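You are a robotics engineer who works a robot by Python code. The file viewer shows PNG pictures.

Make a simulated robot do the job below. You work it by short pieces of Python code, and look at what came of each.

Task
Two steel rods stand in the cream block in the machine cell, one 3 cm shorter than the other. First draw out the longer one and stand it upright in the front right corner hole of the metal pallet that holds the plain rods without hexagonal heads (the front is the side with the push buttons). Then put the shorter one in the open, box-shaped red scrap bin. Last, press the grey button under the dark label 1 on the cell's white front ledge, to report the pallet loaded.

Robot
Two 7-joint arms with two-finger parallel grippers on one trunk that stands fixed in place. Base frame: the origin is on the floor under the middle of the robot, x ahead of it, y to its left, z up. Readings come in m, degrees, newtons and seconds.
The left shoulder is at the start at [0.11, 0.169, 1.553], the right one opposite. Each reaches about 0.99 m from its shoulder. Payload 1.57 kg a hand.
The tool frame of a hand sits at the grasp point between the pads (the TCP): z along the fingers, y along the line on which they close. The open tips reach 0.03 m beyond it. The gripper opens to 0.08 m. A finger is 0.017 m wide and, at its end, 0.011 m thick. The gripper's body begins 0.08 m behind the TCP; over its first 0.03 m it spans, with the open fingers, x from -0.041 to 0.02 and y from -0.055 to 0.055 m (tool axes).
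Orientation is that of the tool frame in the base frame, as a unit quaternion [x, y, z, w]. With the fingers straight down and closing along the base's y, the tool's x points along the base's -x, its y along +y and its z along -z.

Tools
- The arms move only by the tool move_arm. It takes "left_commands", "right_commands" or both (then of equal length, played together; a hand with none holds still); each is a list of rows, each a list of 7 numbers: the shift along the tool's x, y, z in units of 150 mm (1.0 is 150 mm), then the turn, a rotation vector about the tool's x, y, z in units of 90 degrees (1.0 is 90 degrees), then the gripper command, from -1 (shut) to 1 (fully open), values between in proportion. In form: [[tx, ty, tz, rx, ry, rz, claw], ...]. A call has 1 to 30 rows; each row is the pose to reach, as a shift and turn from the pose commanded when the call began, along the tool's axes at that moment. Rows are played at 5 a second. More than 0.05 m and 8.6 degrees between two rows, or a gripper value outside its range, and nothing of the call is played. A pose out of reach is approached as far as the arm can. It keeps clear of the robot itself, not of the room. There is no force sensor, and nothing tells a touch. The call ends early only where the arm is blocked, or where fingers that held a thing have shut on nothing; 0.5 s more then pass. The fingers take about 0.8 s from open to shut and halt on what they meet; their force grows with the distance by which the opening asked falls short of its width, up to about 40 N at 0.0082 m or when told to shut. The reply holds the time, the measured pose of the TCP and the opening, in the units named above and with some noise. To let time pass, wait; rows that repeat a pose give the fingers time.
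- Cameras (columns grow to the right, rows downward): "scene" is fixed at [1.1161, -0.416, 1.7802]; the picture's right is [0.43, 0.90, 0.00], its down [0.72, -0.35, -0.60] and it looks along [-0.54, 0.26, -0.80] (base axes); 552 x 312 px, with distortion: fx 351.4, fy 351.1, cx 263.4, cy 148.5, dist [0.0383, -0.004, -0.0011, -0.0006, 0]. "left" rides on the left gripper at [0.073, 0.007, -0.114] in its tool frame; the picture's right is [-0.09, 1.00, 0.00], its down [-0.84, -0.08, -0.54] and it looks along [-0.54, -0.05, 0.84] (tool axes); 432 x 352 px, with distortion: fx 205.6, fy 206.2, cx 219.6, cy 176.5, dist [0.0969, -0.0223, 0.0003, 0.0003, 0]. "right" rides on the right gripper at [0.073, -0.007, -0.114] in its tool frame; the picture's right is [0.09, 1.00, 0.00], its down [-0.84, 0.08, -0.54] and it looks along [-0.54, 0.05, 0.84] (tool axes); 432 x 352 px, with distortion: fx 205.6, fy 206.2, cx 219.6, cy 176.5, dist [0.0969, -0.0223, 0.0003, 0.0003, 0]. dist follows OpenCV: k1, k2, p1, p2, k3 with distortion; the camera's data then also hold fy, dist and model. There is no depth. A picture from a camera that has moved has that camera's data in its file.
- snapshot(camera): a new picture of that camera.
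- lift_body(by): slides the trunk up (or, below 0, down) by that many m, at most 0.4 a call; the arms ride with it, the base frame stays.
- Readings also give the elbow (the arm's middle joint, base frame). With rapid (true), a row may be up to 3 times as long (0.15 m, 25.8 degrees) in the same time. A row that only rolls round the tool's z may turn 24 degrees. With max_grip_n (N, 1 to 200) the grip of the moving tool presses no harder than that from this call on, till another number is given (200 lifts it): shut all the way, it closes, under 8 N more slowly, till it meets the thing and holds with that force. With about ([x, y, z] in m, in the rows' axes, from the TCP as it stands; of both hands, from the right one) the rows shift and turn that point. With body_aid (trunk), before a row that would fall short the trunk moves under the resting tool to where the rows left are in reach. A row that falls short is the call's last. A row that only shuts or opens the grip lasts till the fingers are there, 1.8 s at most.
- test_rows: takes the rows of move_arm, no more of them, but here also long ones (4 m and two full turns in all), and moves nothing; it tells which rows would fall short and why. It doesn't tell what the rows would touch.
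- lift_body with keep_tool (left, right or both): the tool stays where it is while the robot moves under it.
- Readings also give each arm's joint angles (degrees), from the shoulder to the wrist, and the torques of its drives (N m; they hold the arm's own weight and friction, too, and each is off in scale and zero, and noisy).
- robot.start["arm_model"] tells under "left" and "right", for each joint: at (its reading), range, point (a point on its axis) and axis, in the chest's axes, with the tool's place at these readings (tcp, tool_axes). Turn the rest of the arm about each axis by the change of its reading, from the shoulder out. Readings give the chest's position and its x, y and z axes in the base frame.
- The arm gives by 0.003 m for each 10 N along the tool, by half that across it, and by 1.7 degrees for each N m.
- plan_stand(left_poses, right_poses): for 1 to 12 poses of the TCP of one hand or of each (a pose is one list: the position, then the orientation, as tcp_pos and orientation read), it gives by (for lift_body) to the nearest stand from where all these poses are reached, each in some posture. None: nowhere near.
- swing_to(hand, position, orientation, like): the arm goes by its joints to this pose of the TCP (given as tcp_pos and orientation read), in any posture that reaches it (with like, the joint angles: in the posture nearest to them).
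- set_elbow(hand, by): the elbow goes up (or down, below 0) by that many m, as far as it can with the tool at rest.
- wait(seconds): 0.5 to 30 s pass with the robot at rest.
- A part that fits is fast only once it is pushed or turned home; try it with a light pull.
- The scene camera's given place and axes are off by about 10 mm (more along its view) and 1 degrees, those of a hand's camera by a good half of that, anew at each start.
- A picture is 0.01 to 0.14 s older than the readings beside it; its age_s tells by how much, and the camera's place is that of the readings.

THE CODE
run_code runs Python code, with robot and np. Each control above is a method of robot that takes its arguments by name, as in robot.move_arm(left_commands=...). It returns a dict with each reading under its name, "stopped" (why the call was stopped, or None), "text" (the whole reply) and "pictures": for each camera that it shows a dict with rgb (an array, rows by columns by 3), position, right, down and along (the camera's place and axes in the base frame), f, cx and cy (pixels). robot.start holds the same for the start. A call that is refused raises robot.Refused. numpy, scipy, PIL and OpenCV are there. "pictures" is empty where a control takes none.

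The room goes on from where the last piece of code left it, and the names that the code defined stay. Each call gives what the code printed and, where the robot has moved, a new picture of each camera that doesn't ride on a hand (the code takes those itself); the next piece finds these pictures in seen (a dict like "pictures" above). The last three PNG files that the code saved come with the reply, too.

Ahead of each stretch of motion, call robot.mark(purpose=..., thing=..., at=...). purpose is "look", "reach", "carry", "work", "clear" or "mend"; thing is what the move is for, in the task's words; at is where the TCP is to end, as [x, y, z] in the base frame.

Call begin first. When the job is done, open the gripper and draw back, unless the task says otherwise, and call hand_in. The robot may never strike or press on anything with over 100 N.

Request:
begin()

```text
The code runs in /workdir/runs/start0.
clock: 0.0
left_tcp_pos: [0.684, -0.0139, 1.2857]
left_orientation: [0.0, 1.0, 0.001, -0.001]
left_grip_width: 0.0798
left_joint angles: [0.2, 37.7, -11.7, -0.6, 9.3, -36.2, 24.6]
left_joint torques: [0.77, 13.94, 2.99, 3.26, -0.04, 0.31, -0.13]
left_elbow: [0.5039, 0.0707, 1.5315]
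right_tcp_pos: [0.4981, -0.5117, 1.286]
right_orientation: [0.0, 1.0, 0.0, -0.001]
right_grip_width: 0.08
right_joint angles: [-17.2, 37.4, 35.8, 5.9, -24.0, -39.5, -65.1]
right_joint torques: [0.28, 6.99, -4.0, 2.96, -0.01, -0.01, 0.08]
right_elbow: [0.4137, -0.3354, 1.5067]
trunk travel left (down, up): [-0.867, 0.023]
chest position: [0.0043, -0.0008, 1.4666]
chest axes: [[1.0, 0.0, -0.0033], [0.0, 1.0, 0.001], [0.0033, -0.001, 1.0]]
at 0 s; pictures: scene
```

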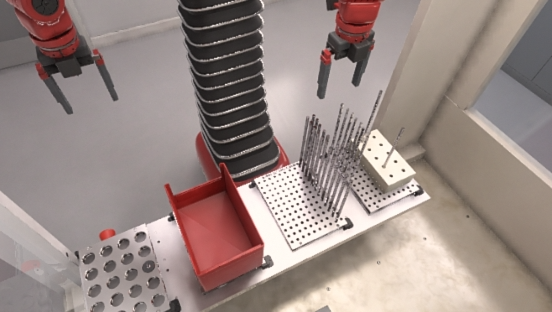

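```python
from PIL import Image
import cv2, json
print(robot.start.keys())
print(robot.start['arm_model'])
pics={}
for c in ['scene','left','right']:
    r=robot.snapshot(camera=c)
    p=r['pictures'][c]
    pics[c]=p
    print(c,{k:v for k,v in p.items() if k!='rgb'})
    Image.fromarray(p['rgb']).resize((p['rgb'].shape[1]*3,p['rgb'].shape[0]*3),Image.LANCZOS).save(f'{c}.png')
print(r.keys())
```

```text
dict_keys(['stopped', 'text', 'clock', 'left_tcp_pos', 'left_orientation', 'left_grip_width', 'left_joint angles', 'left_joint torques', 'left_elbow', 'right_tcp_pos', 'right_orientation', 'right_grip_width', 'right_joint angles', 'right_joint torques', 'right_elbow', 'trunk travel left (down, up)', 'chest position', 'chest axes', 'pictures', 'arm_model'])
{'left': {'at': [0.16, 37.72, -11.68, -0.64, 9.35, -36.21, 24.58], 'range': [[-141.0, 141.0], [-24.0, 37.0], [-36.0, 36.0], [-17.0, 37.0], [-164.0, 164.0], [-39.0, 39.0], [-172.0, 172.0]], 'point': [[0.1048, 0.1709, 0.0858], [0.1962, 0.171, -0.059], [0.3009, 0.1597, -0.0138], [0.4968, 0.069, 0.0666], [0.5463, 0.0463, 0.0852], [0.6745, -0.012, 0.0394], [0.6748, -0.0119, -0.0206]], 'axis': [[-0.0033, 0.001, 1.0], [0.0082, -3.0, 0.0029], [-0.7928, -0.0004, 1.8362], [-1.4456, -3.6769, -0.625], [-0.8607, 0.3933, -0.3232], [-1.2445, -2.7297, -0.0077], [-0.0049, -0.0006, 1.0]], 'slides': [False, False, False, False, False, False, False], 'tcp': [0.6755, -0.0118, -0.1756], 'tool_axes': [[-1.0, -0.0012, -0.0049], [-0.0012, 1.0, 0.0006], [0.0049, 0.0006, -1.0]]}, 'right': {'at': [-17.25, 37.4, 35.83, 5.88, -23.98, -39.51, -65.08], 'range': [[-141.0, 141.0], [-24.0, 37.0], [-36.0, 36.0], [-17.0, 37.0], [-164.0, 164.0], [-39.0, 39.0], [-172.0, 172.0]], 'point': [[0.1048, -0.1679, 0.0861], [0.1918, -0.1412, -0.0595], [0.2938, -0.1447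, -0.0197], [0.4075, -0.334, 0.0402], [0.4287, -0.3799, 0.0678], [0.4883, -0.5078, 0.0389], [0.4886, -0.5079, -0.0211]], 'axis': [[0.0033, -0.001, -1.0], [0.8894, -2.8651, 0.0057], [0.7282, 0.2223, -1.8494], [-2.9792, -2.2455, -1.4429], [0.3676, -0.7964, 0.4803], [-2.7206, -1.2643, -0.0139], [0.0056, -0.001, -1.0]], 'slides': [False, False, False, False, False, False, False], 'tcp': [0.4895, -0.5081, -0.1761], 'tool_axes': [[-1.0, 0.0, -0.0056], [0.0, 1.0, -0.001], [0.0056, -0.001, -1.0]]}}
scene {'position': array([ 1.1161, -0.416 ,  1.7802]), 'right': array([0.4327, 0.9015, 0.    ]), 'down': array([ 0.7213, -0.3462, -0.5999]), 'along': array([-0.5409,  0.2596, -0.8001]), 'f': 351.4, 'cx': 263.4, 'cy': 148.5, 'fy': 351.1, 'dist': array([ 0.0383, -0.004 , -0.0011, -0.0006,  0.    ]), 'model': 'radial', 'age_s': 0.07}
left {'position': array([ 0.6111, -0.0082,  1.4014]), 'right': array([0.0907, 0.9959, 0.0027]), 'down': array([ 0.8389, -0.0779,  0.5387]), 'along': array([ 0.5367, -0.0467, -0.8425]), 'f': 205.6, 'cx': 219.6, 'cy': 176.5, 'fy': 206.2, 'dist': array([ 0.0969, -0.0223,  0.0003,  0.0003,  0.    ]), 'model': 'radial', 'age_s': 0.022}
right {'position': array([ 0.426 , -0.5169,  1.4023]), 'right': array([-0.0914,  0.9958,  0.0013]), 'down': array([0.837 , 0.0761, 0.542 ]), 'along': array([ 0.5396,  0.0507, -0.8404]), 'f': 205.6, 'cx': 219.6, 'cy': 176.5, 'fy': 206.2, 'dist': array([ 0.0969, -0.0223,  0.0003,  0.0003,  0.    ]), 'model': 'radial', 'age_s': 0.019}
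dict_keys(['stopped', 'text', 'taken', 'pictures'])
at 0 s; pictures: scene.png, left.png, right.png
```

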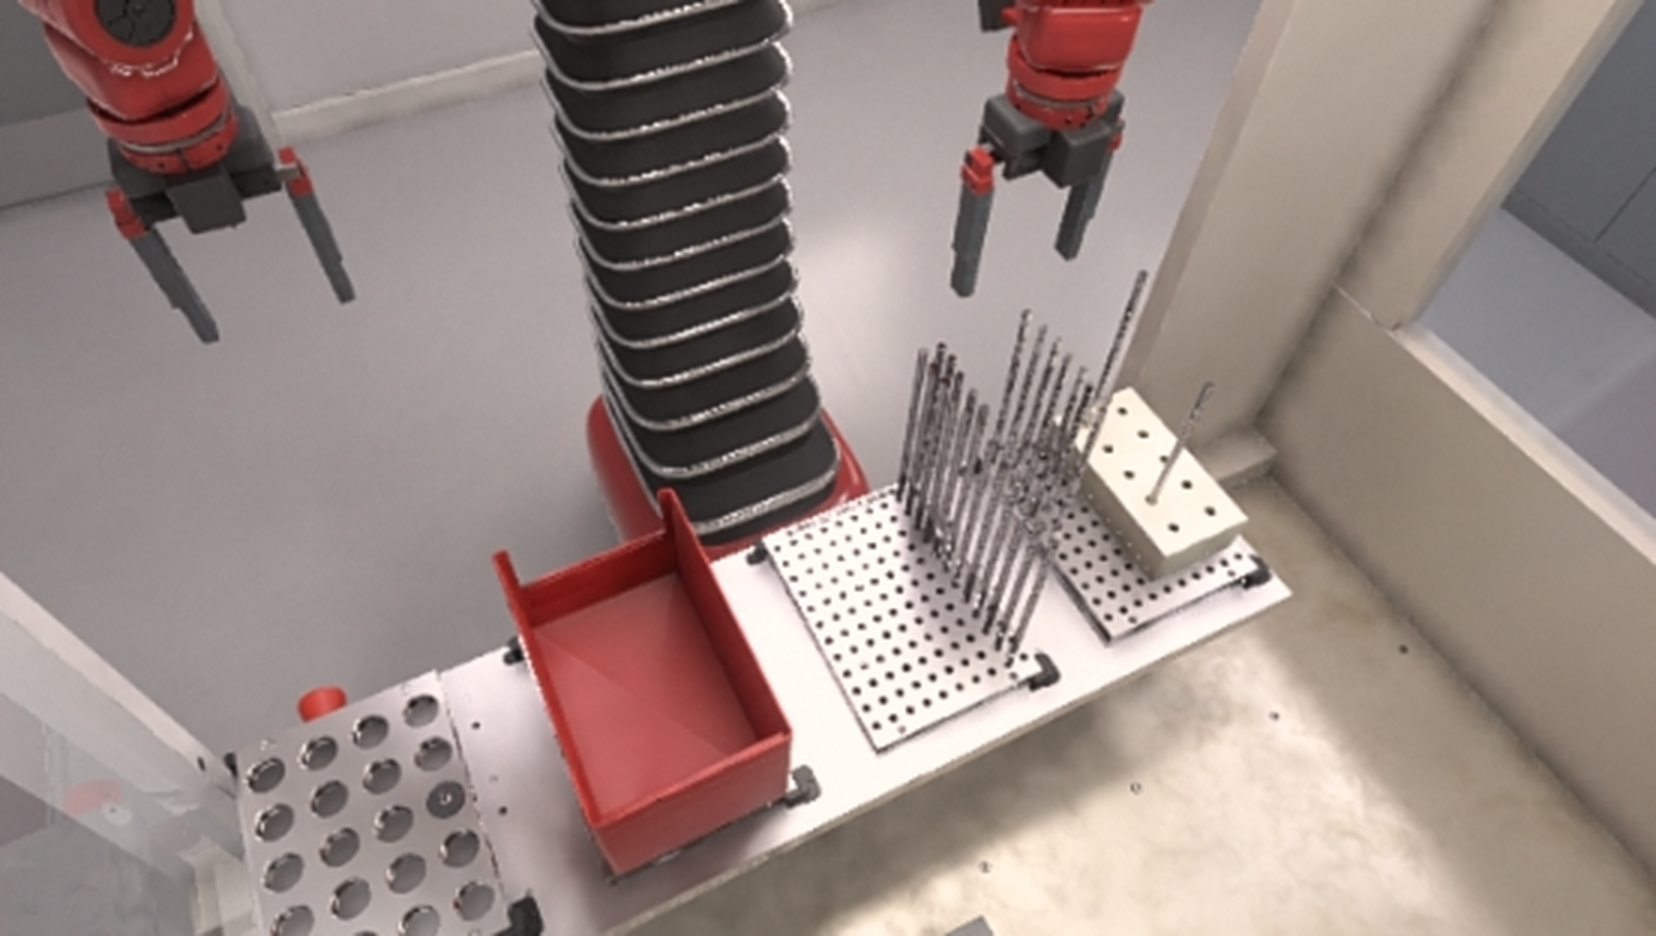

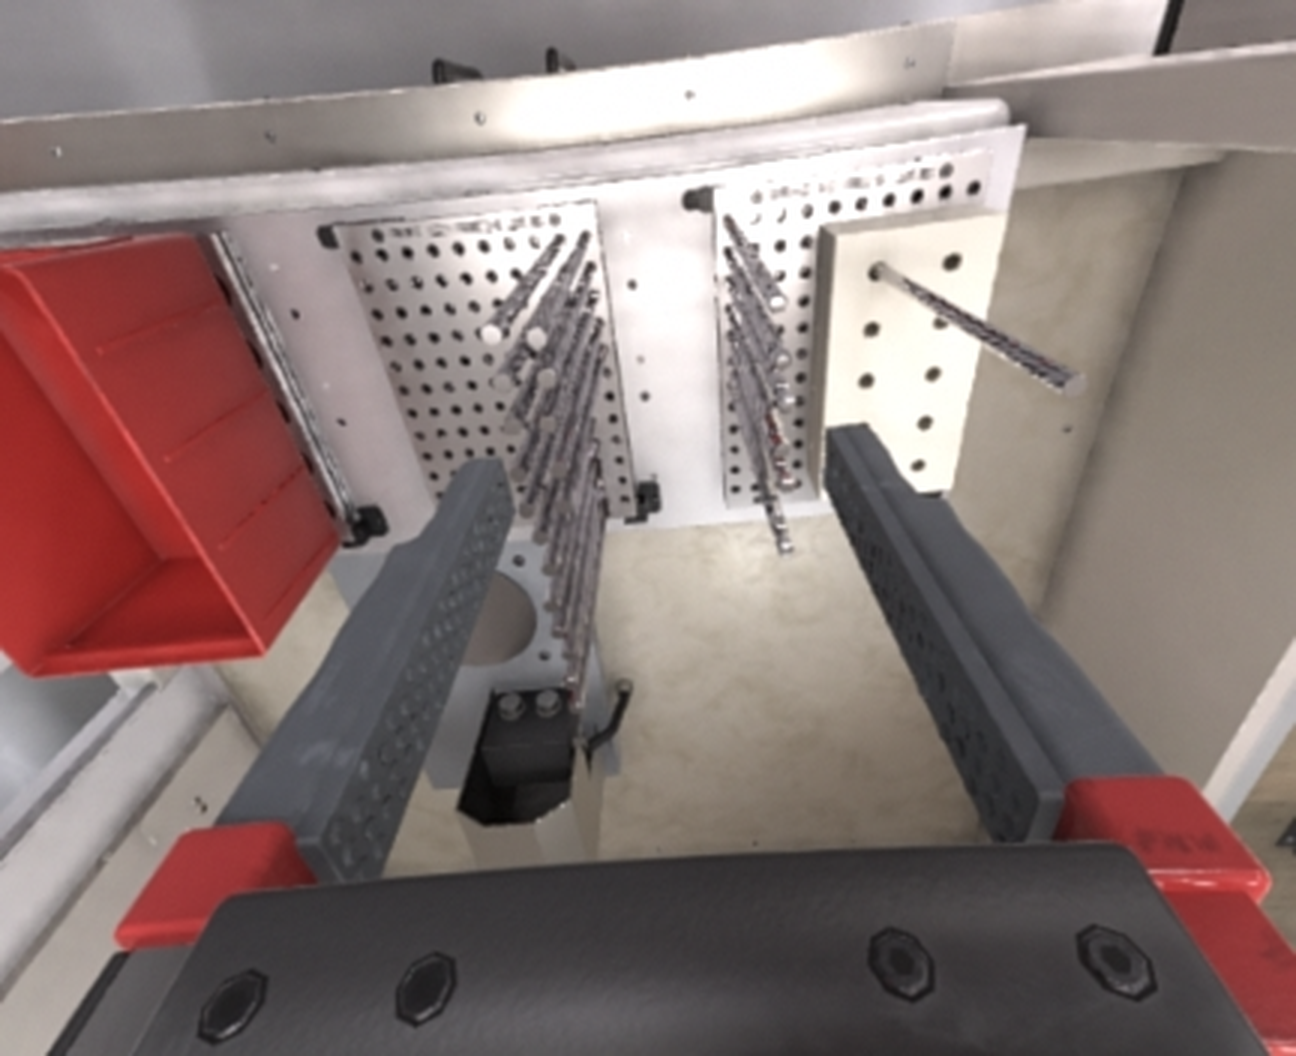

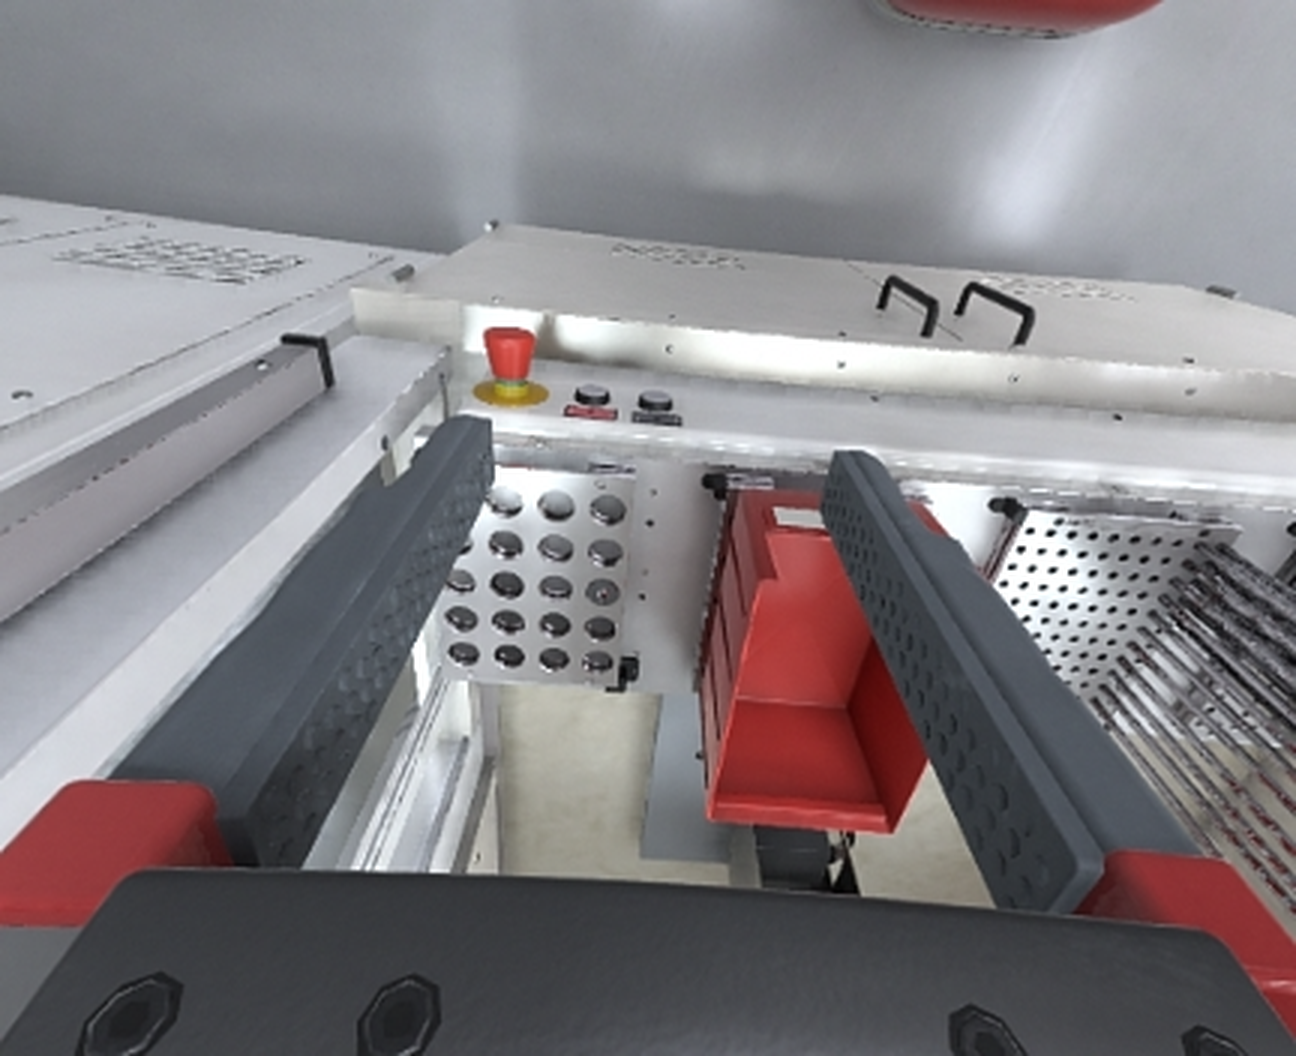

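```python
from scipy.spatial.transform import Rotation as Rot
from scipy.optimize import least_squares
def snap(c,n=6):
    ims=[];ps=[]
    for i in range(n):
        p=robot.snapshot(camera=c)['pictures'][c]; ims.append(p['rgb'].astype(float)); ps.append(p)
    q=dict(p); q['rgb']=np.clip(np.mean(ims,0),0,255).astype(np.uint8); q['f32']=np.mean(ims,0)
    for k in ['position','right','down','along']: q[k]=np.mean([x[k] for x in ps],0)
    return q
def K(p): return np.array([[p['f'],0,p['cx']],[0,p['fy'],p['cy']],[0,0,1.]])
def Rc(p):
    M=np.array([p['right'],p['down'],p['along']]).T
    u,s,vt=np.linalg.svd(M); return u@vt
def ray(p,uv):
    x=cv2.undistortPointsIter(np.array([[uv]],float),K(p),np.array(p['dist']),None,None,(3,50,1e-9))[0,0]
    d=Rc(p)@np.array([x[0],x[1],1]); return np.array(p['position']),d/np.linalg.norm(d)
def proj(p,X):
    X=np.atleast_2d(np.array(X,float))
    Xc=(X-p['position'])@Rc(p)
    return cv2.projectPoints(Xc,np.zeros(3),np.zeros(3),K(p),np.array(p['dist']))[0][:,0]
def onz(p,uv,z):
    o,d=ray(p,uv); return o+d*(z-o[2])/d[2]
def tri(*obs):
    A=np.zeros((3,3));b=np.zeros(3);rs=[]
    for p,uv in obs:
        o,d=ray(p,uv);M=np.eye(3)-np.outer(d,d);A+=M;b+=M@o;rs.append((o,M))
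    X=np.linalg.solve(A,b); return X,[round(float(np.linalg.norm(M@(X-o))),4) for o,M in rs]
def crop(p,x0,y0,x1,y1,s=8,name='crop.png',pts=None,grid=10):
    im=cv2.resize(p['rgb'][y0:y1,x0:x1],None,fx=s,fy=s,interpolation=cv2.INTER_CUBIC).copy()
    for x in range((x0+grid-1)//grid*grid,x1,grid):
        X=int((x-x0+.5)*s); cv2.line(im,(X,0),(X,8),(0,255,0),1); cv2.putText(im,str(x),(X-12,20),0,0.4,(0,160,0),1)
    for y in range((y0+grid-1)//grid*grid,y1,grid):
        Y=int((y-y0+.5)*s); cv2.line(im,(0,Y),(8,Y),(0,255,0),1); cv2.putText(im,str(y),(10,Y+4),0,0.4,(0,160,0),1)
    if pts is not None:
        for u,v in pts: cv2.drawMarker(im,(int((u-x0+.5)*s),int((v-y0+.5)*s)),(0,80,255),0,9,1)
    Image.fromarray(im).save(name)
np.set_printoptions(precision=4,suppress=True)
S0=snap('scene');L0=snap('left');R0=snap('right')
crop(S0,280,80,440,230,8,'a.png')
crop(L0,100,50,230,190,9,'b.png')
crop(L0,220,40,370,190,8,'c.png')
```

```text
at 0 s; pictures: a.png, b.png, c.png
```

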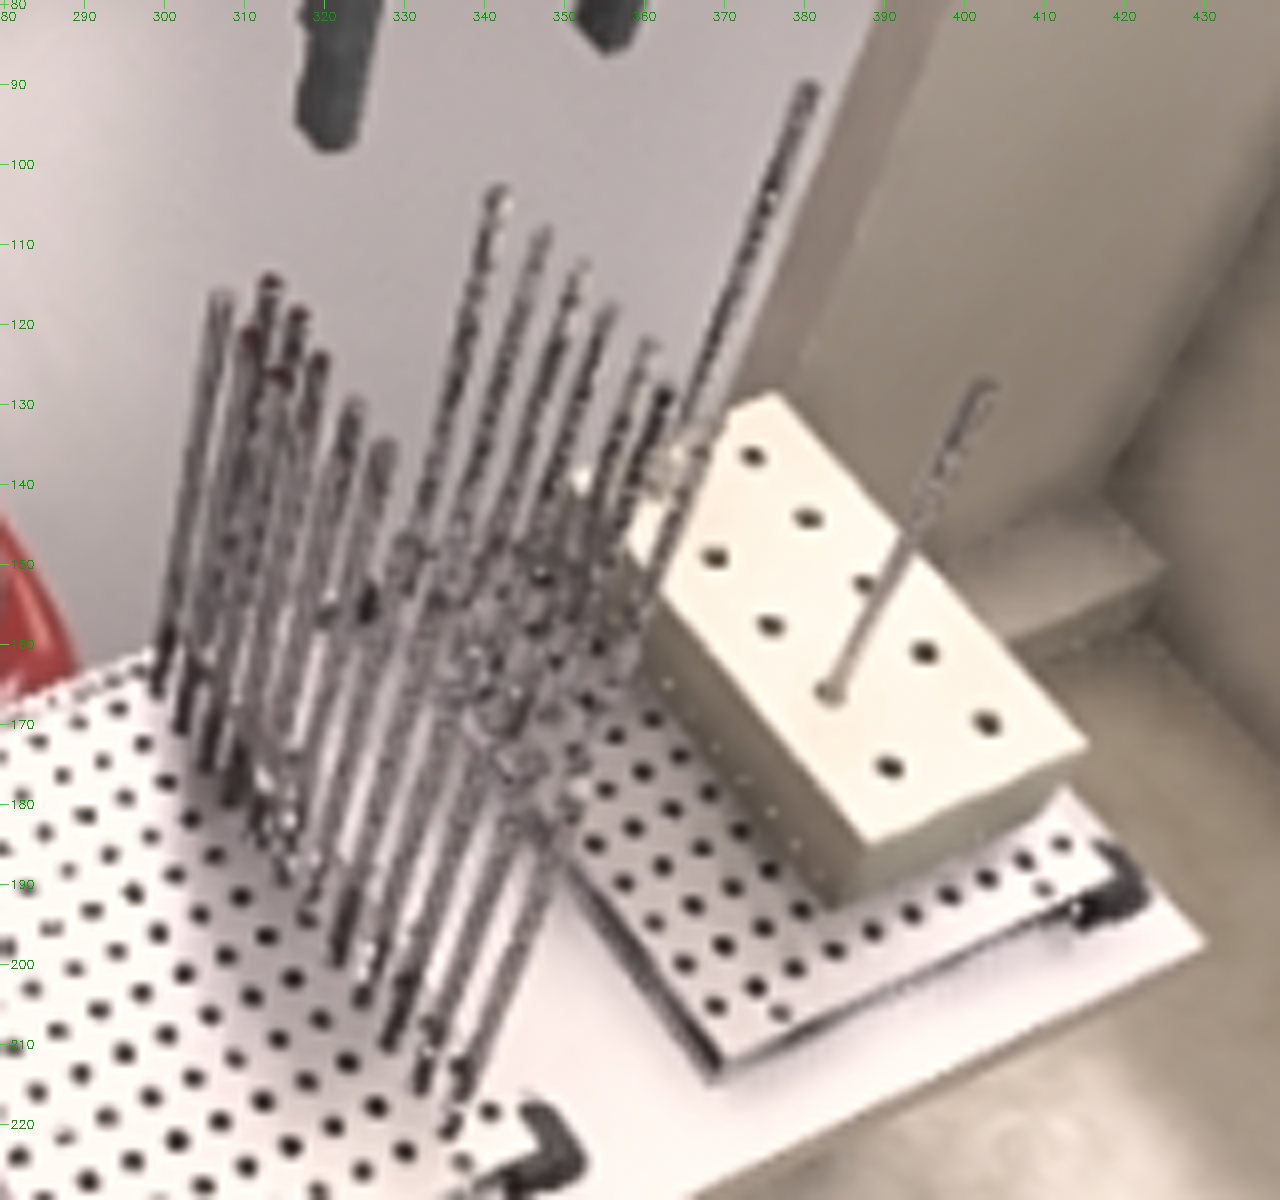

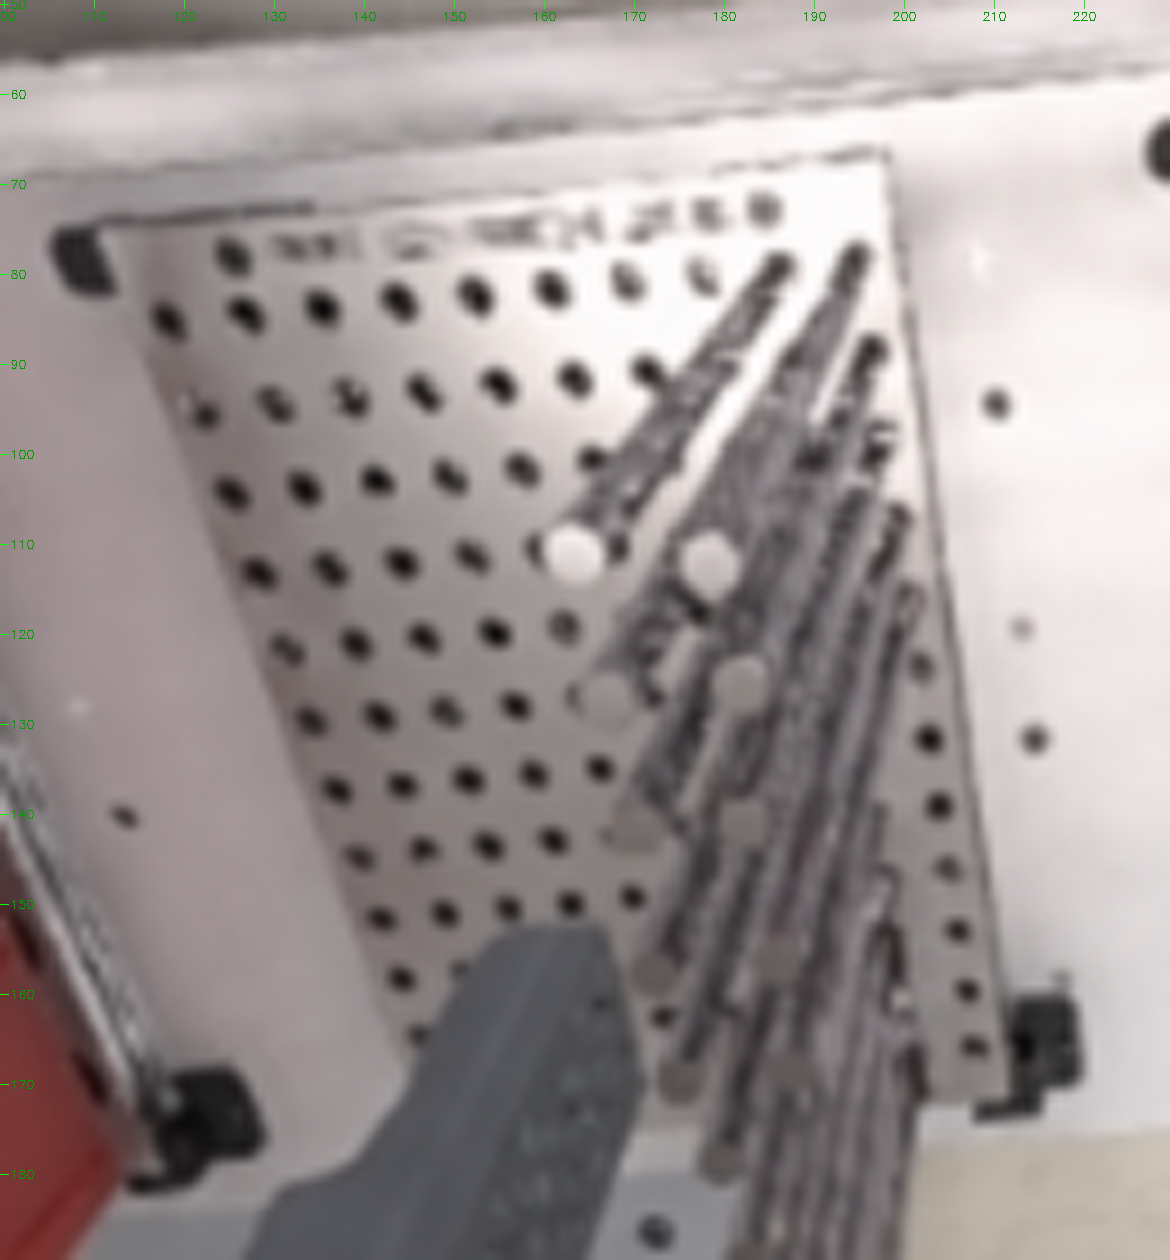

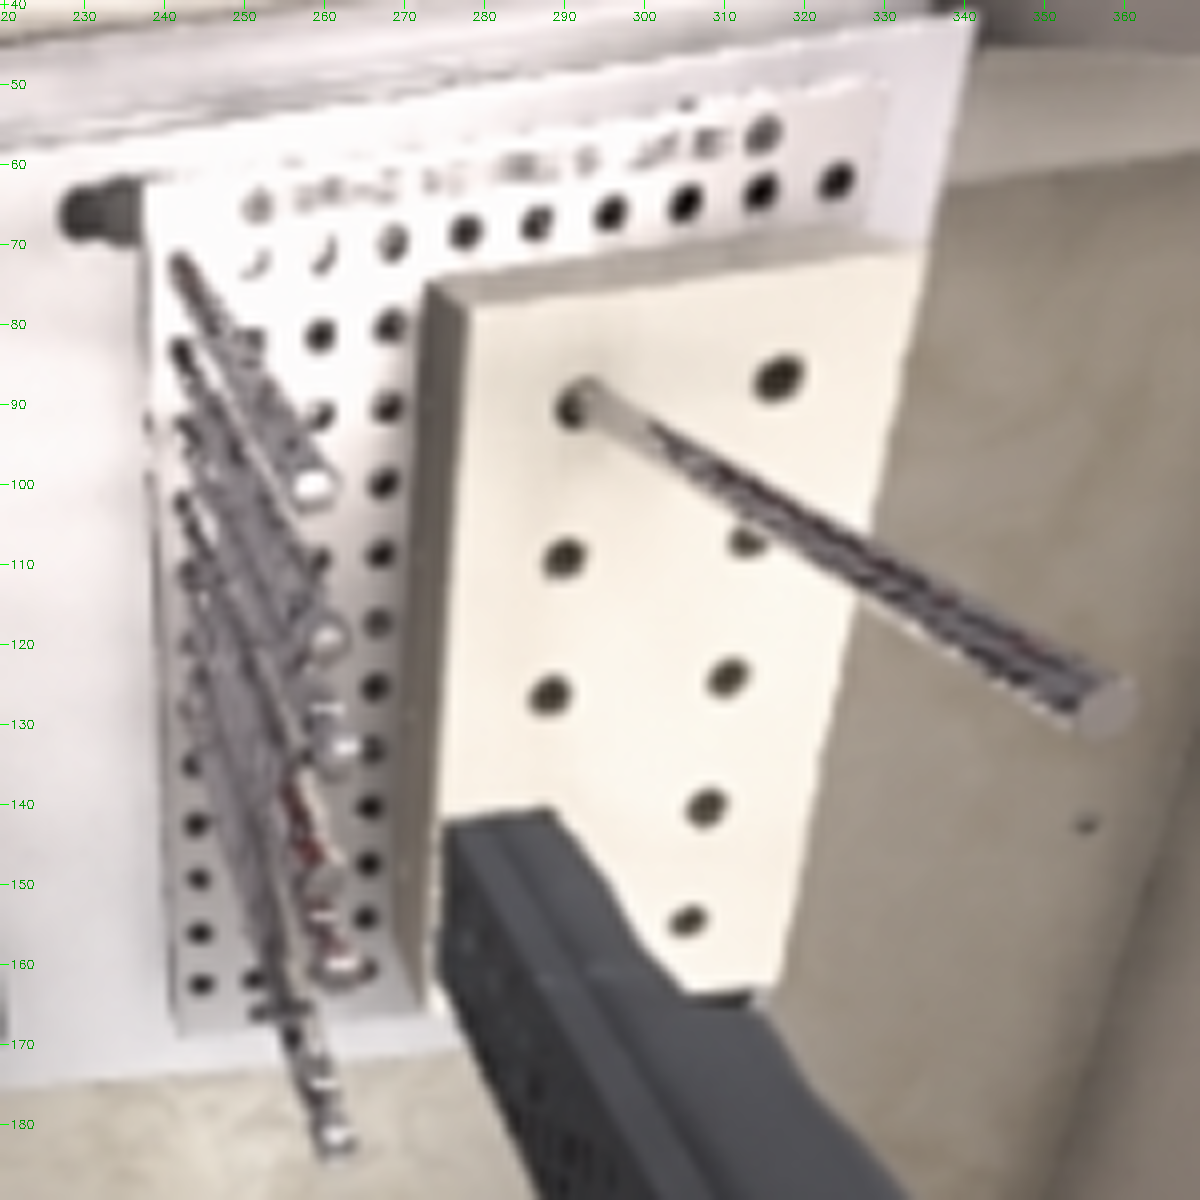

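```python
bs=[(373.5,136.5),(380.5,144.2),(387.5,152.5),(395,161),(402.8,170),(368.8,149.2),(375.8,157.7)]
bl=[(316.8,86.8),(313.3,107),(310.5,124.2),(307.8,140.4),(305.5,154.6),(290,109.2),(288.2,126.4)]
for a,b in zip(bs,bl): print(tri((S0,a),(L0,b)))
print('A top',tri((S0,(380.5,90.5)),(L0,(358,128.3))))
print('plain',tri((S0,(307,116.5)),(L0,(163.3,111))))
print('hex',tri((S0,(342,103.5)),(L0,(258.8,100.5))))
print('hex pallet back right',tri((S0,(368.8,205.2)),(L0,(244.7,162.4))))
print('plain pallet back left',tri((S0,(340.6,218.4)),(L0,(208,165.8))))
crop(S0,240,150,360,260,10,'a.png')
crop(R0,320,150,432,260,10,'b.png')
crop(R0,140,95,250,165,11,'c.png')
```

```text
(array([0.6901, 0.1446, 1.0063]), [0.0103, 0.0103])
(array([0.7226, 0.143 , 1.0099]), [0.0103, 0.0103])
(array([0.7539, 0.1428, 1.01  ]), [0.0105, 0.0105])
(array([0.7857, 0.1421, 1.0115]), [0.0104, 0.0104])
(array([0.8172, 0.1424, 1.011 ]), [0.0103, 0.0103])
(array([0.7225, 0.104 , 1.0075]), [0.0095, 0.0095])
(array([0.7544, 0.1036, 1.0083]), [0.0096, 0.0096])
A top (array([0.6897, 0.1042, 1.2044]), [0.0116, 0.0116])
plain (array([ 0.6653, -0.0802,  1.1669]), [0.0059, 0.0059])
hex (array([0.663 , 0.0221, 1.1658]), [0.009, 0.009])
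hex pallet back right (array([0.85  , 0.0239, 0.9639]), [0.0088, 0.0088])
plain pallet back left (array([ 0.8511, -0.0642,  0.9647]), [0.0079, 0.0079])
at 0 s; pictures: a.png, b.png, c.png
```

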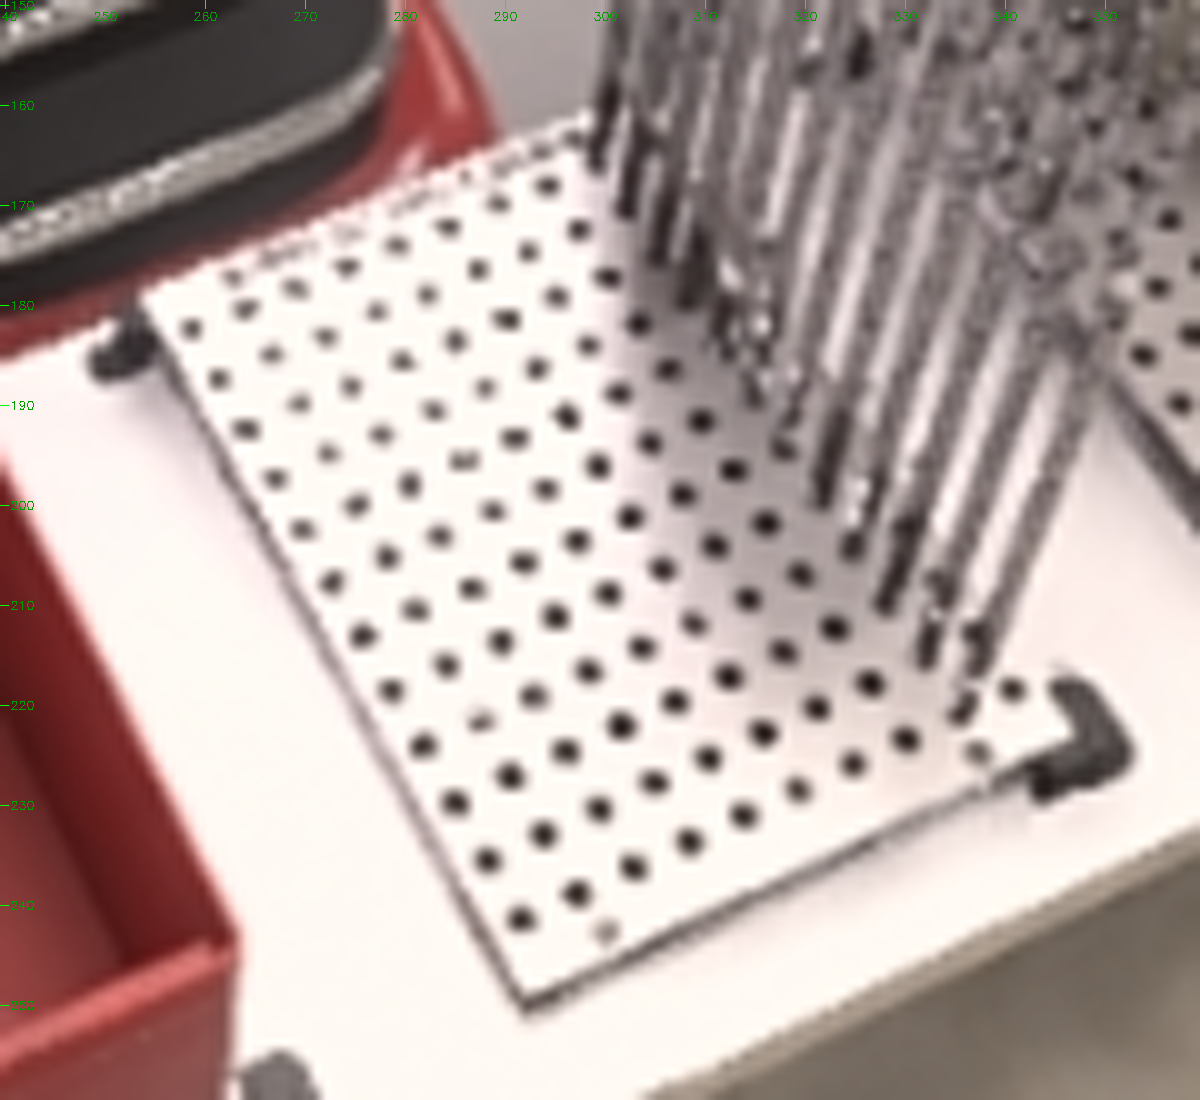

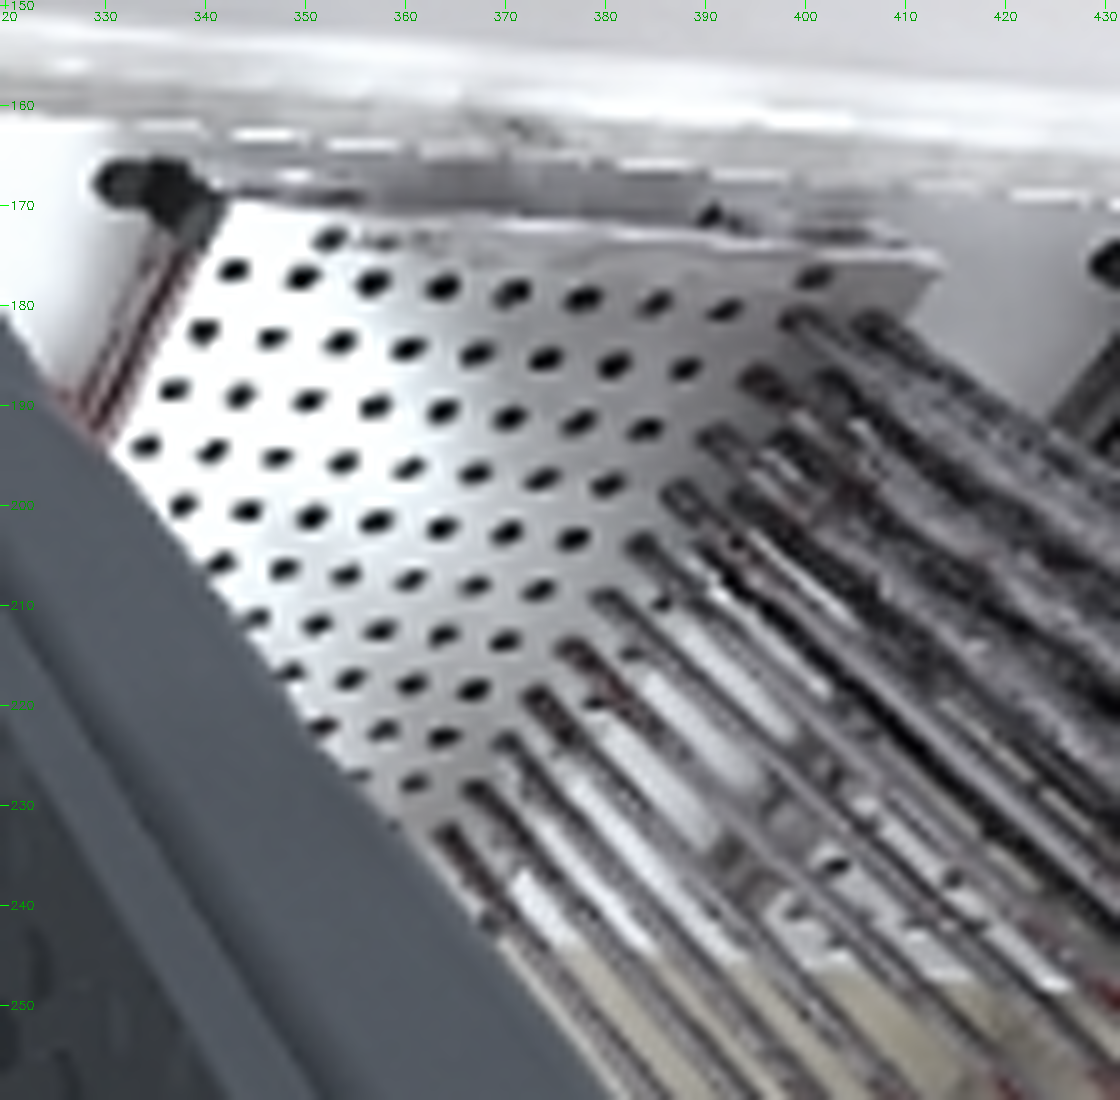

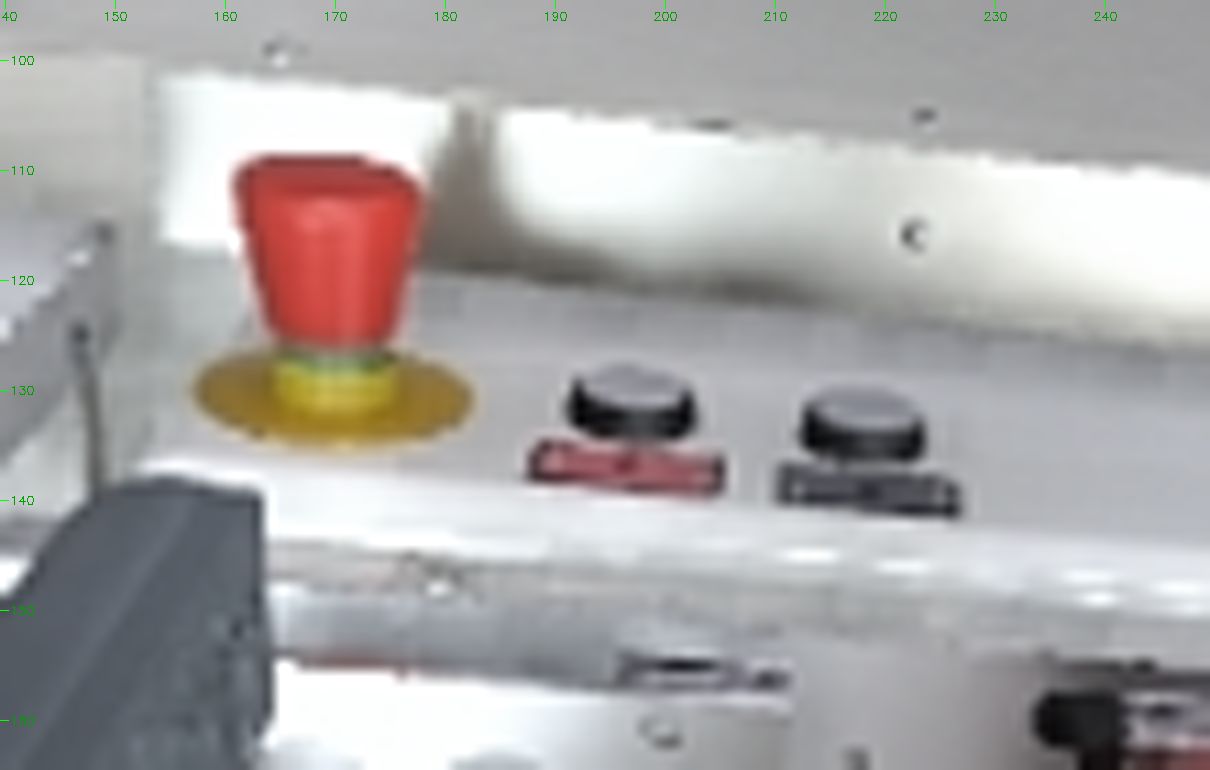

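```python
def und(p,uv):
    return cv2.undistortPointsIter(np.array(uv,float).reshape(-1,1,2),K(p),np.array(p['dist']),None,None,(3,50,1e-9))[:,0]
def red(p,xy):
    xy=np.atleast_2d(xy); return cv2.projectPoints(np.c_[xy,np.ones(len(xy))],np.zeros(3),np.zeros(3),K(p),np.array(p['dist']))[0][:,0]
def blob(p,uv,r=3.0):
    g=p['f32'].mean(2); u,v=uv
    H,W=g.shape
    if not(r+1<u<W-r-2 and r+1<v<H-r-2): return None
    ys,xs=np.mgrid[int(v-r):int(v+r)+2,int(u-r):int(u+r)+2]
    m=(xs-u)**2+(ys-v)**2<=r*r
    xs=xs[m];ys=ys[m];z=g[ys,xs]
    def f(q):
        dx=xs-q[0];dy=ys-q[1]
        d=(q[2]*dx+q[3]*dy)**2+(q[4]*dy)**2
        return (q[5]+q[7]*dx+q[8]*dy)*(1-q[6]*np.exp(-d**1.5))-z
    s=least_squares(f,[u,v,1.8/r,0,1.8/r,np.percentile(z,80),0.7,0,0],max_nfev=60)
    q=s.x; rms=np.sqrt(np.mean(s.fun**2))/max(q[5]*abs(q[6]),1)
    return q[:2],q[6],rms,1/np.sqrt(abs(q[2]*q[4])+1e-9)
def gridfind(p,seeds,nr,nc,r,tol=0.8,skip=lambda i,j:False,maxrms=0.09):
    ij=np.array([s[0] for s in seeds],float); uv=np.array([s[1] for s in seeds],float)
    for it in range(2):
        H,_=cv2.findHomography(ij,und(p,uv))
        out={}
        for i in range(nr):
            for j in range(nc):
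                if skip(i,j): continue
                h=H@[i,j,1]; e=red(p,h[:2]/h[2])[0]
                b=blob(p,e,r)
                if b and np.linalg.norm(b[0]-e)<tol and 0.3<b[1]<1.2 and b[2]<maxrms and b[3]<r*0.8: out[(i,j)]=b[0]
        ij=np.array(list(out.keys()),float);uv=np.array(list(out.values()))
    return out
gS=gridfind(S0,[((0,0),(258.6,182.3)),((11,0),(291.5,241.5)),((11,9),(340.6,218.4)),((0,7),(294.2,168))],12,10,2.7,skip=lambda i,j:j==8 or (j==9 and i<11))
gL=gridfind(L0,[((0,0),(118.2,85.2)),((9,0),(144,158.3)),((11,9),(208,165.8)),((0,7),(177.6,80.2))],12,10,3.6,skip=lambda i,j:j==8 or (j==9 and i<5))
gR=gridfind(R0,[((0,0),(342.8,176.5)),((3,0),(334,194.2)),((9,7),(361,227.8)),((0,7),(391.8,180.5))],12,10,3,skip=lambda i,j:j>=8)
hS=gridfind(S0,[((11,0),(368.8,205.2)),((11,9),(412.2,185)),((7,0),(353.8,185)),((7,2),(364.5,174))],12,10,2.5) if False else None
print(len(gS),len(gL),len(gR))
crop(S0,240,150,360,260,9,'a.png',gS.values())
crop(L0,100,50,230,190,8,'b.png',gL.values())
crop(R0,320,150,432,260,9,'c.png',gR.values())
```

```text
96 50 54
at 0 s; pictures: a.png, b.png, c.png
```

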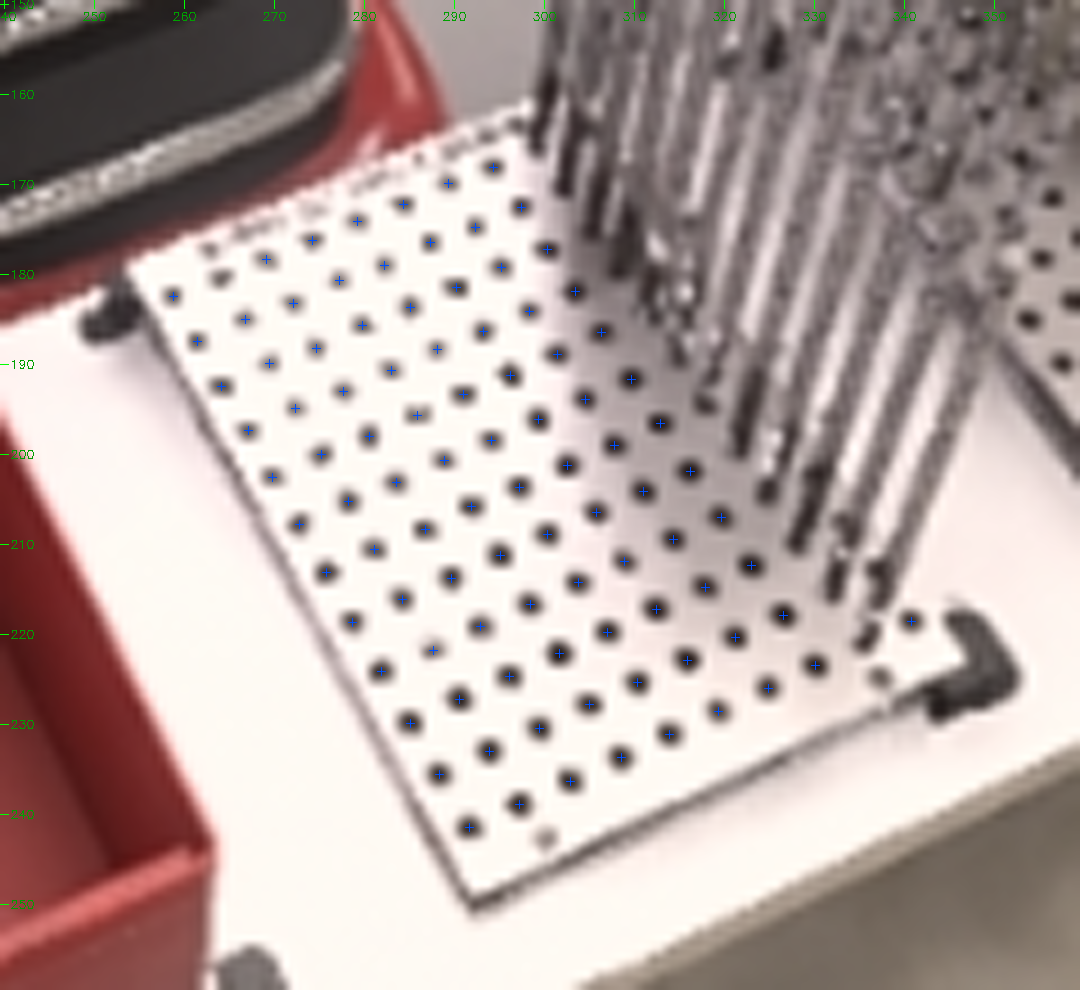

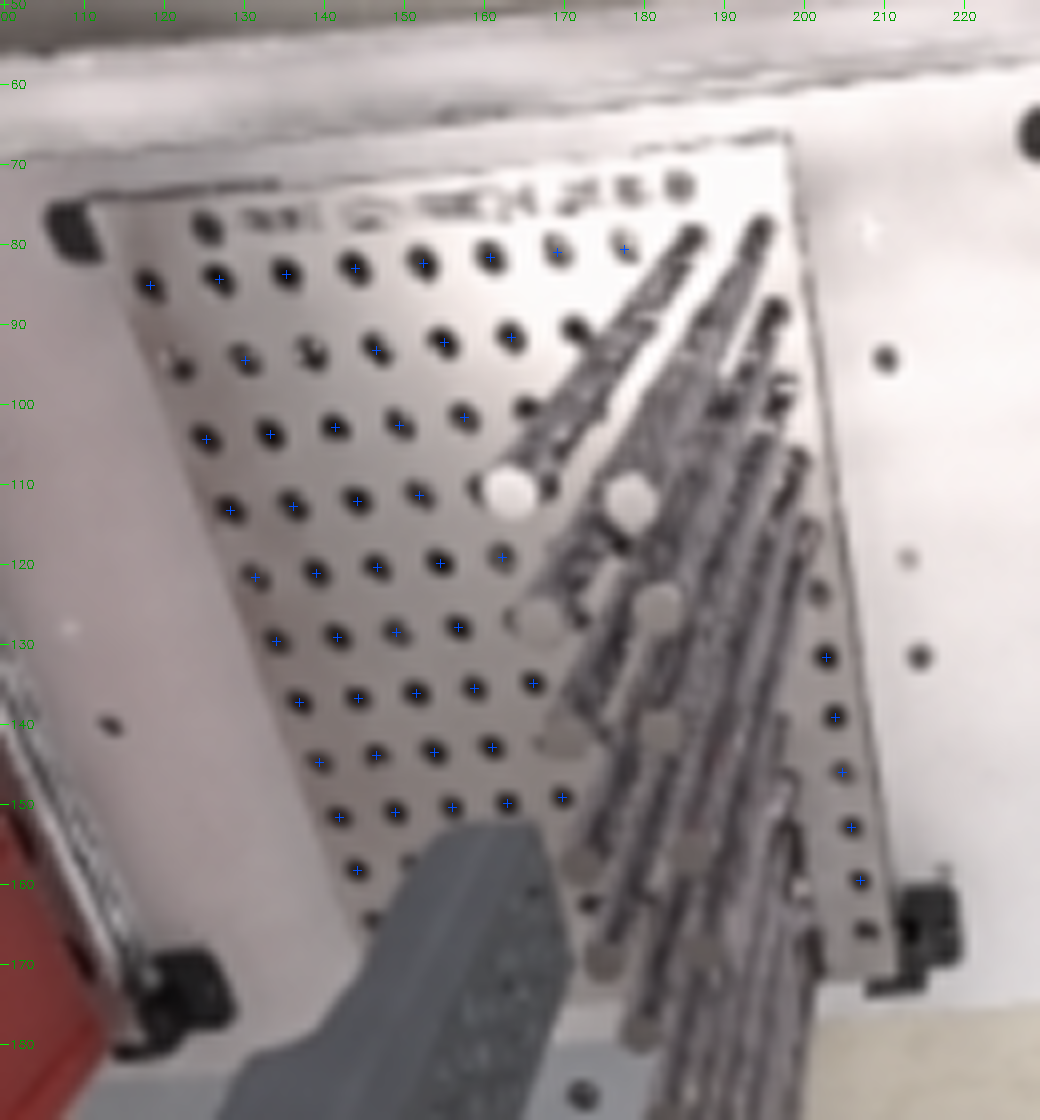

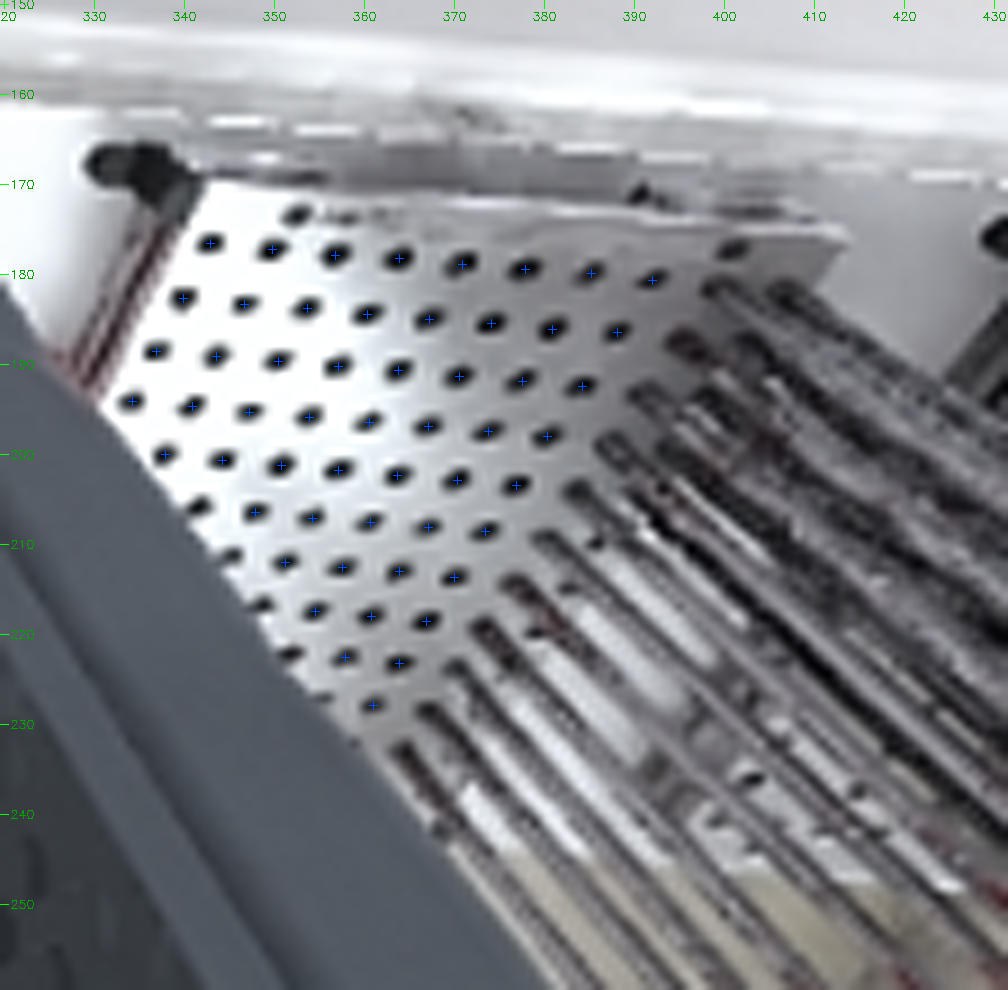

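```python
crop(S0,300,20,390,110,11,'a.png')
crop(S0,25,35,130,125,10,'b.png')
crop(L0,120,125,330,215,6,'c.png')
```

```text
at 0 s; pictures: a.png, b.png, c.png
```

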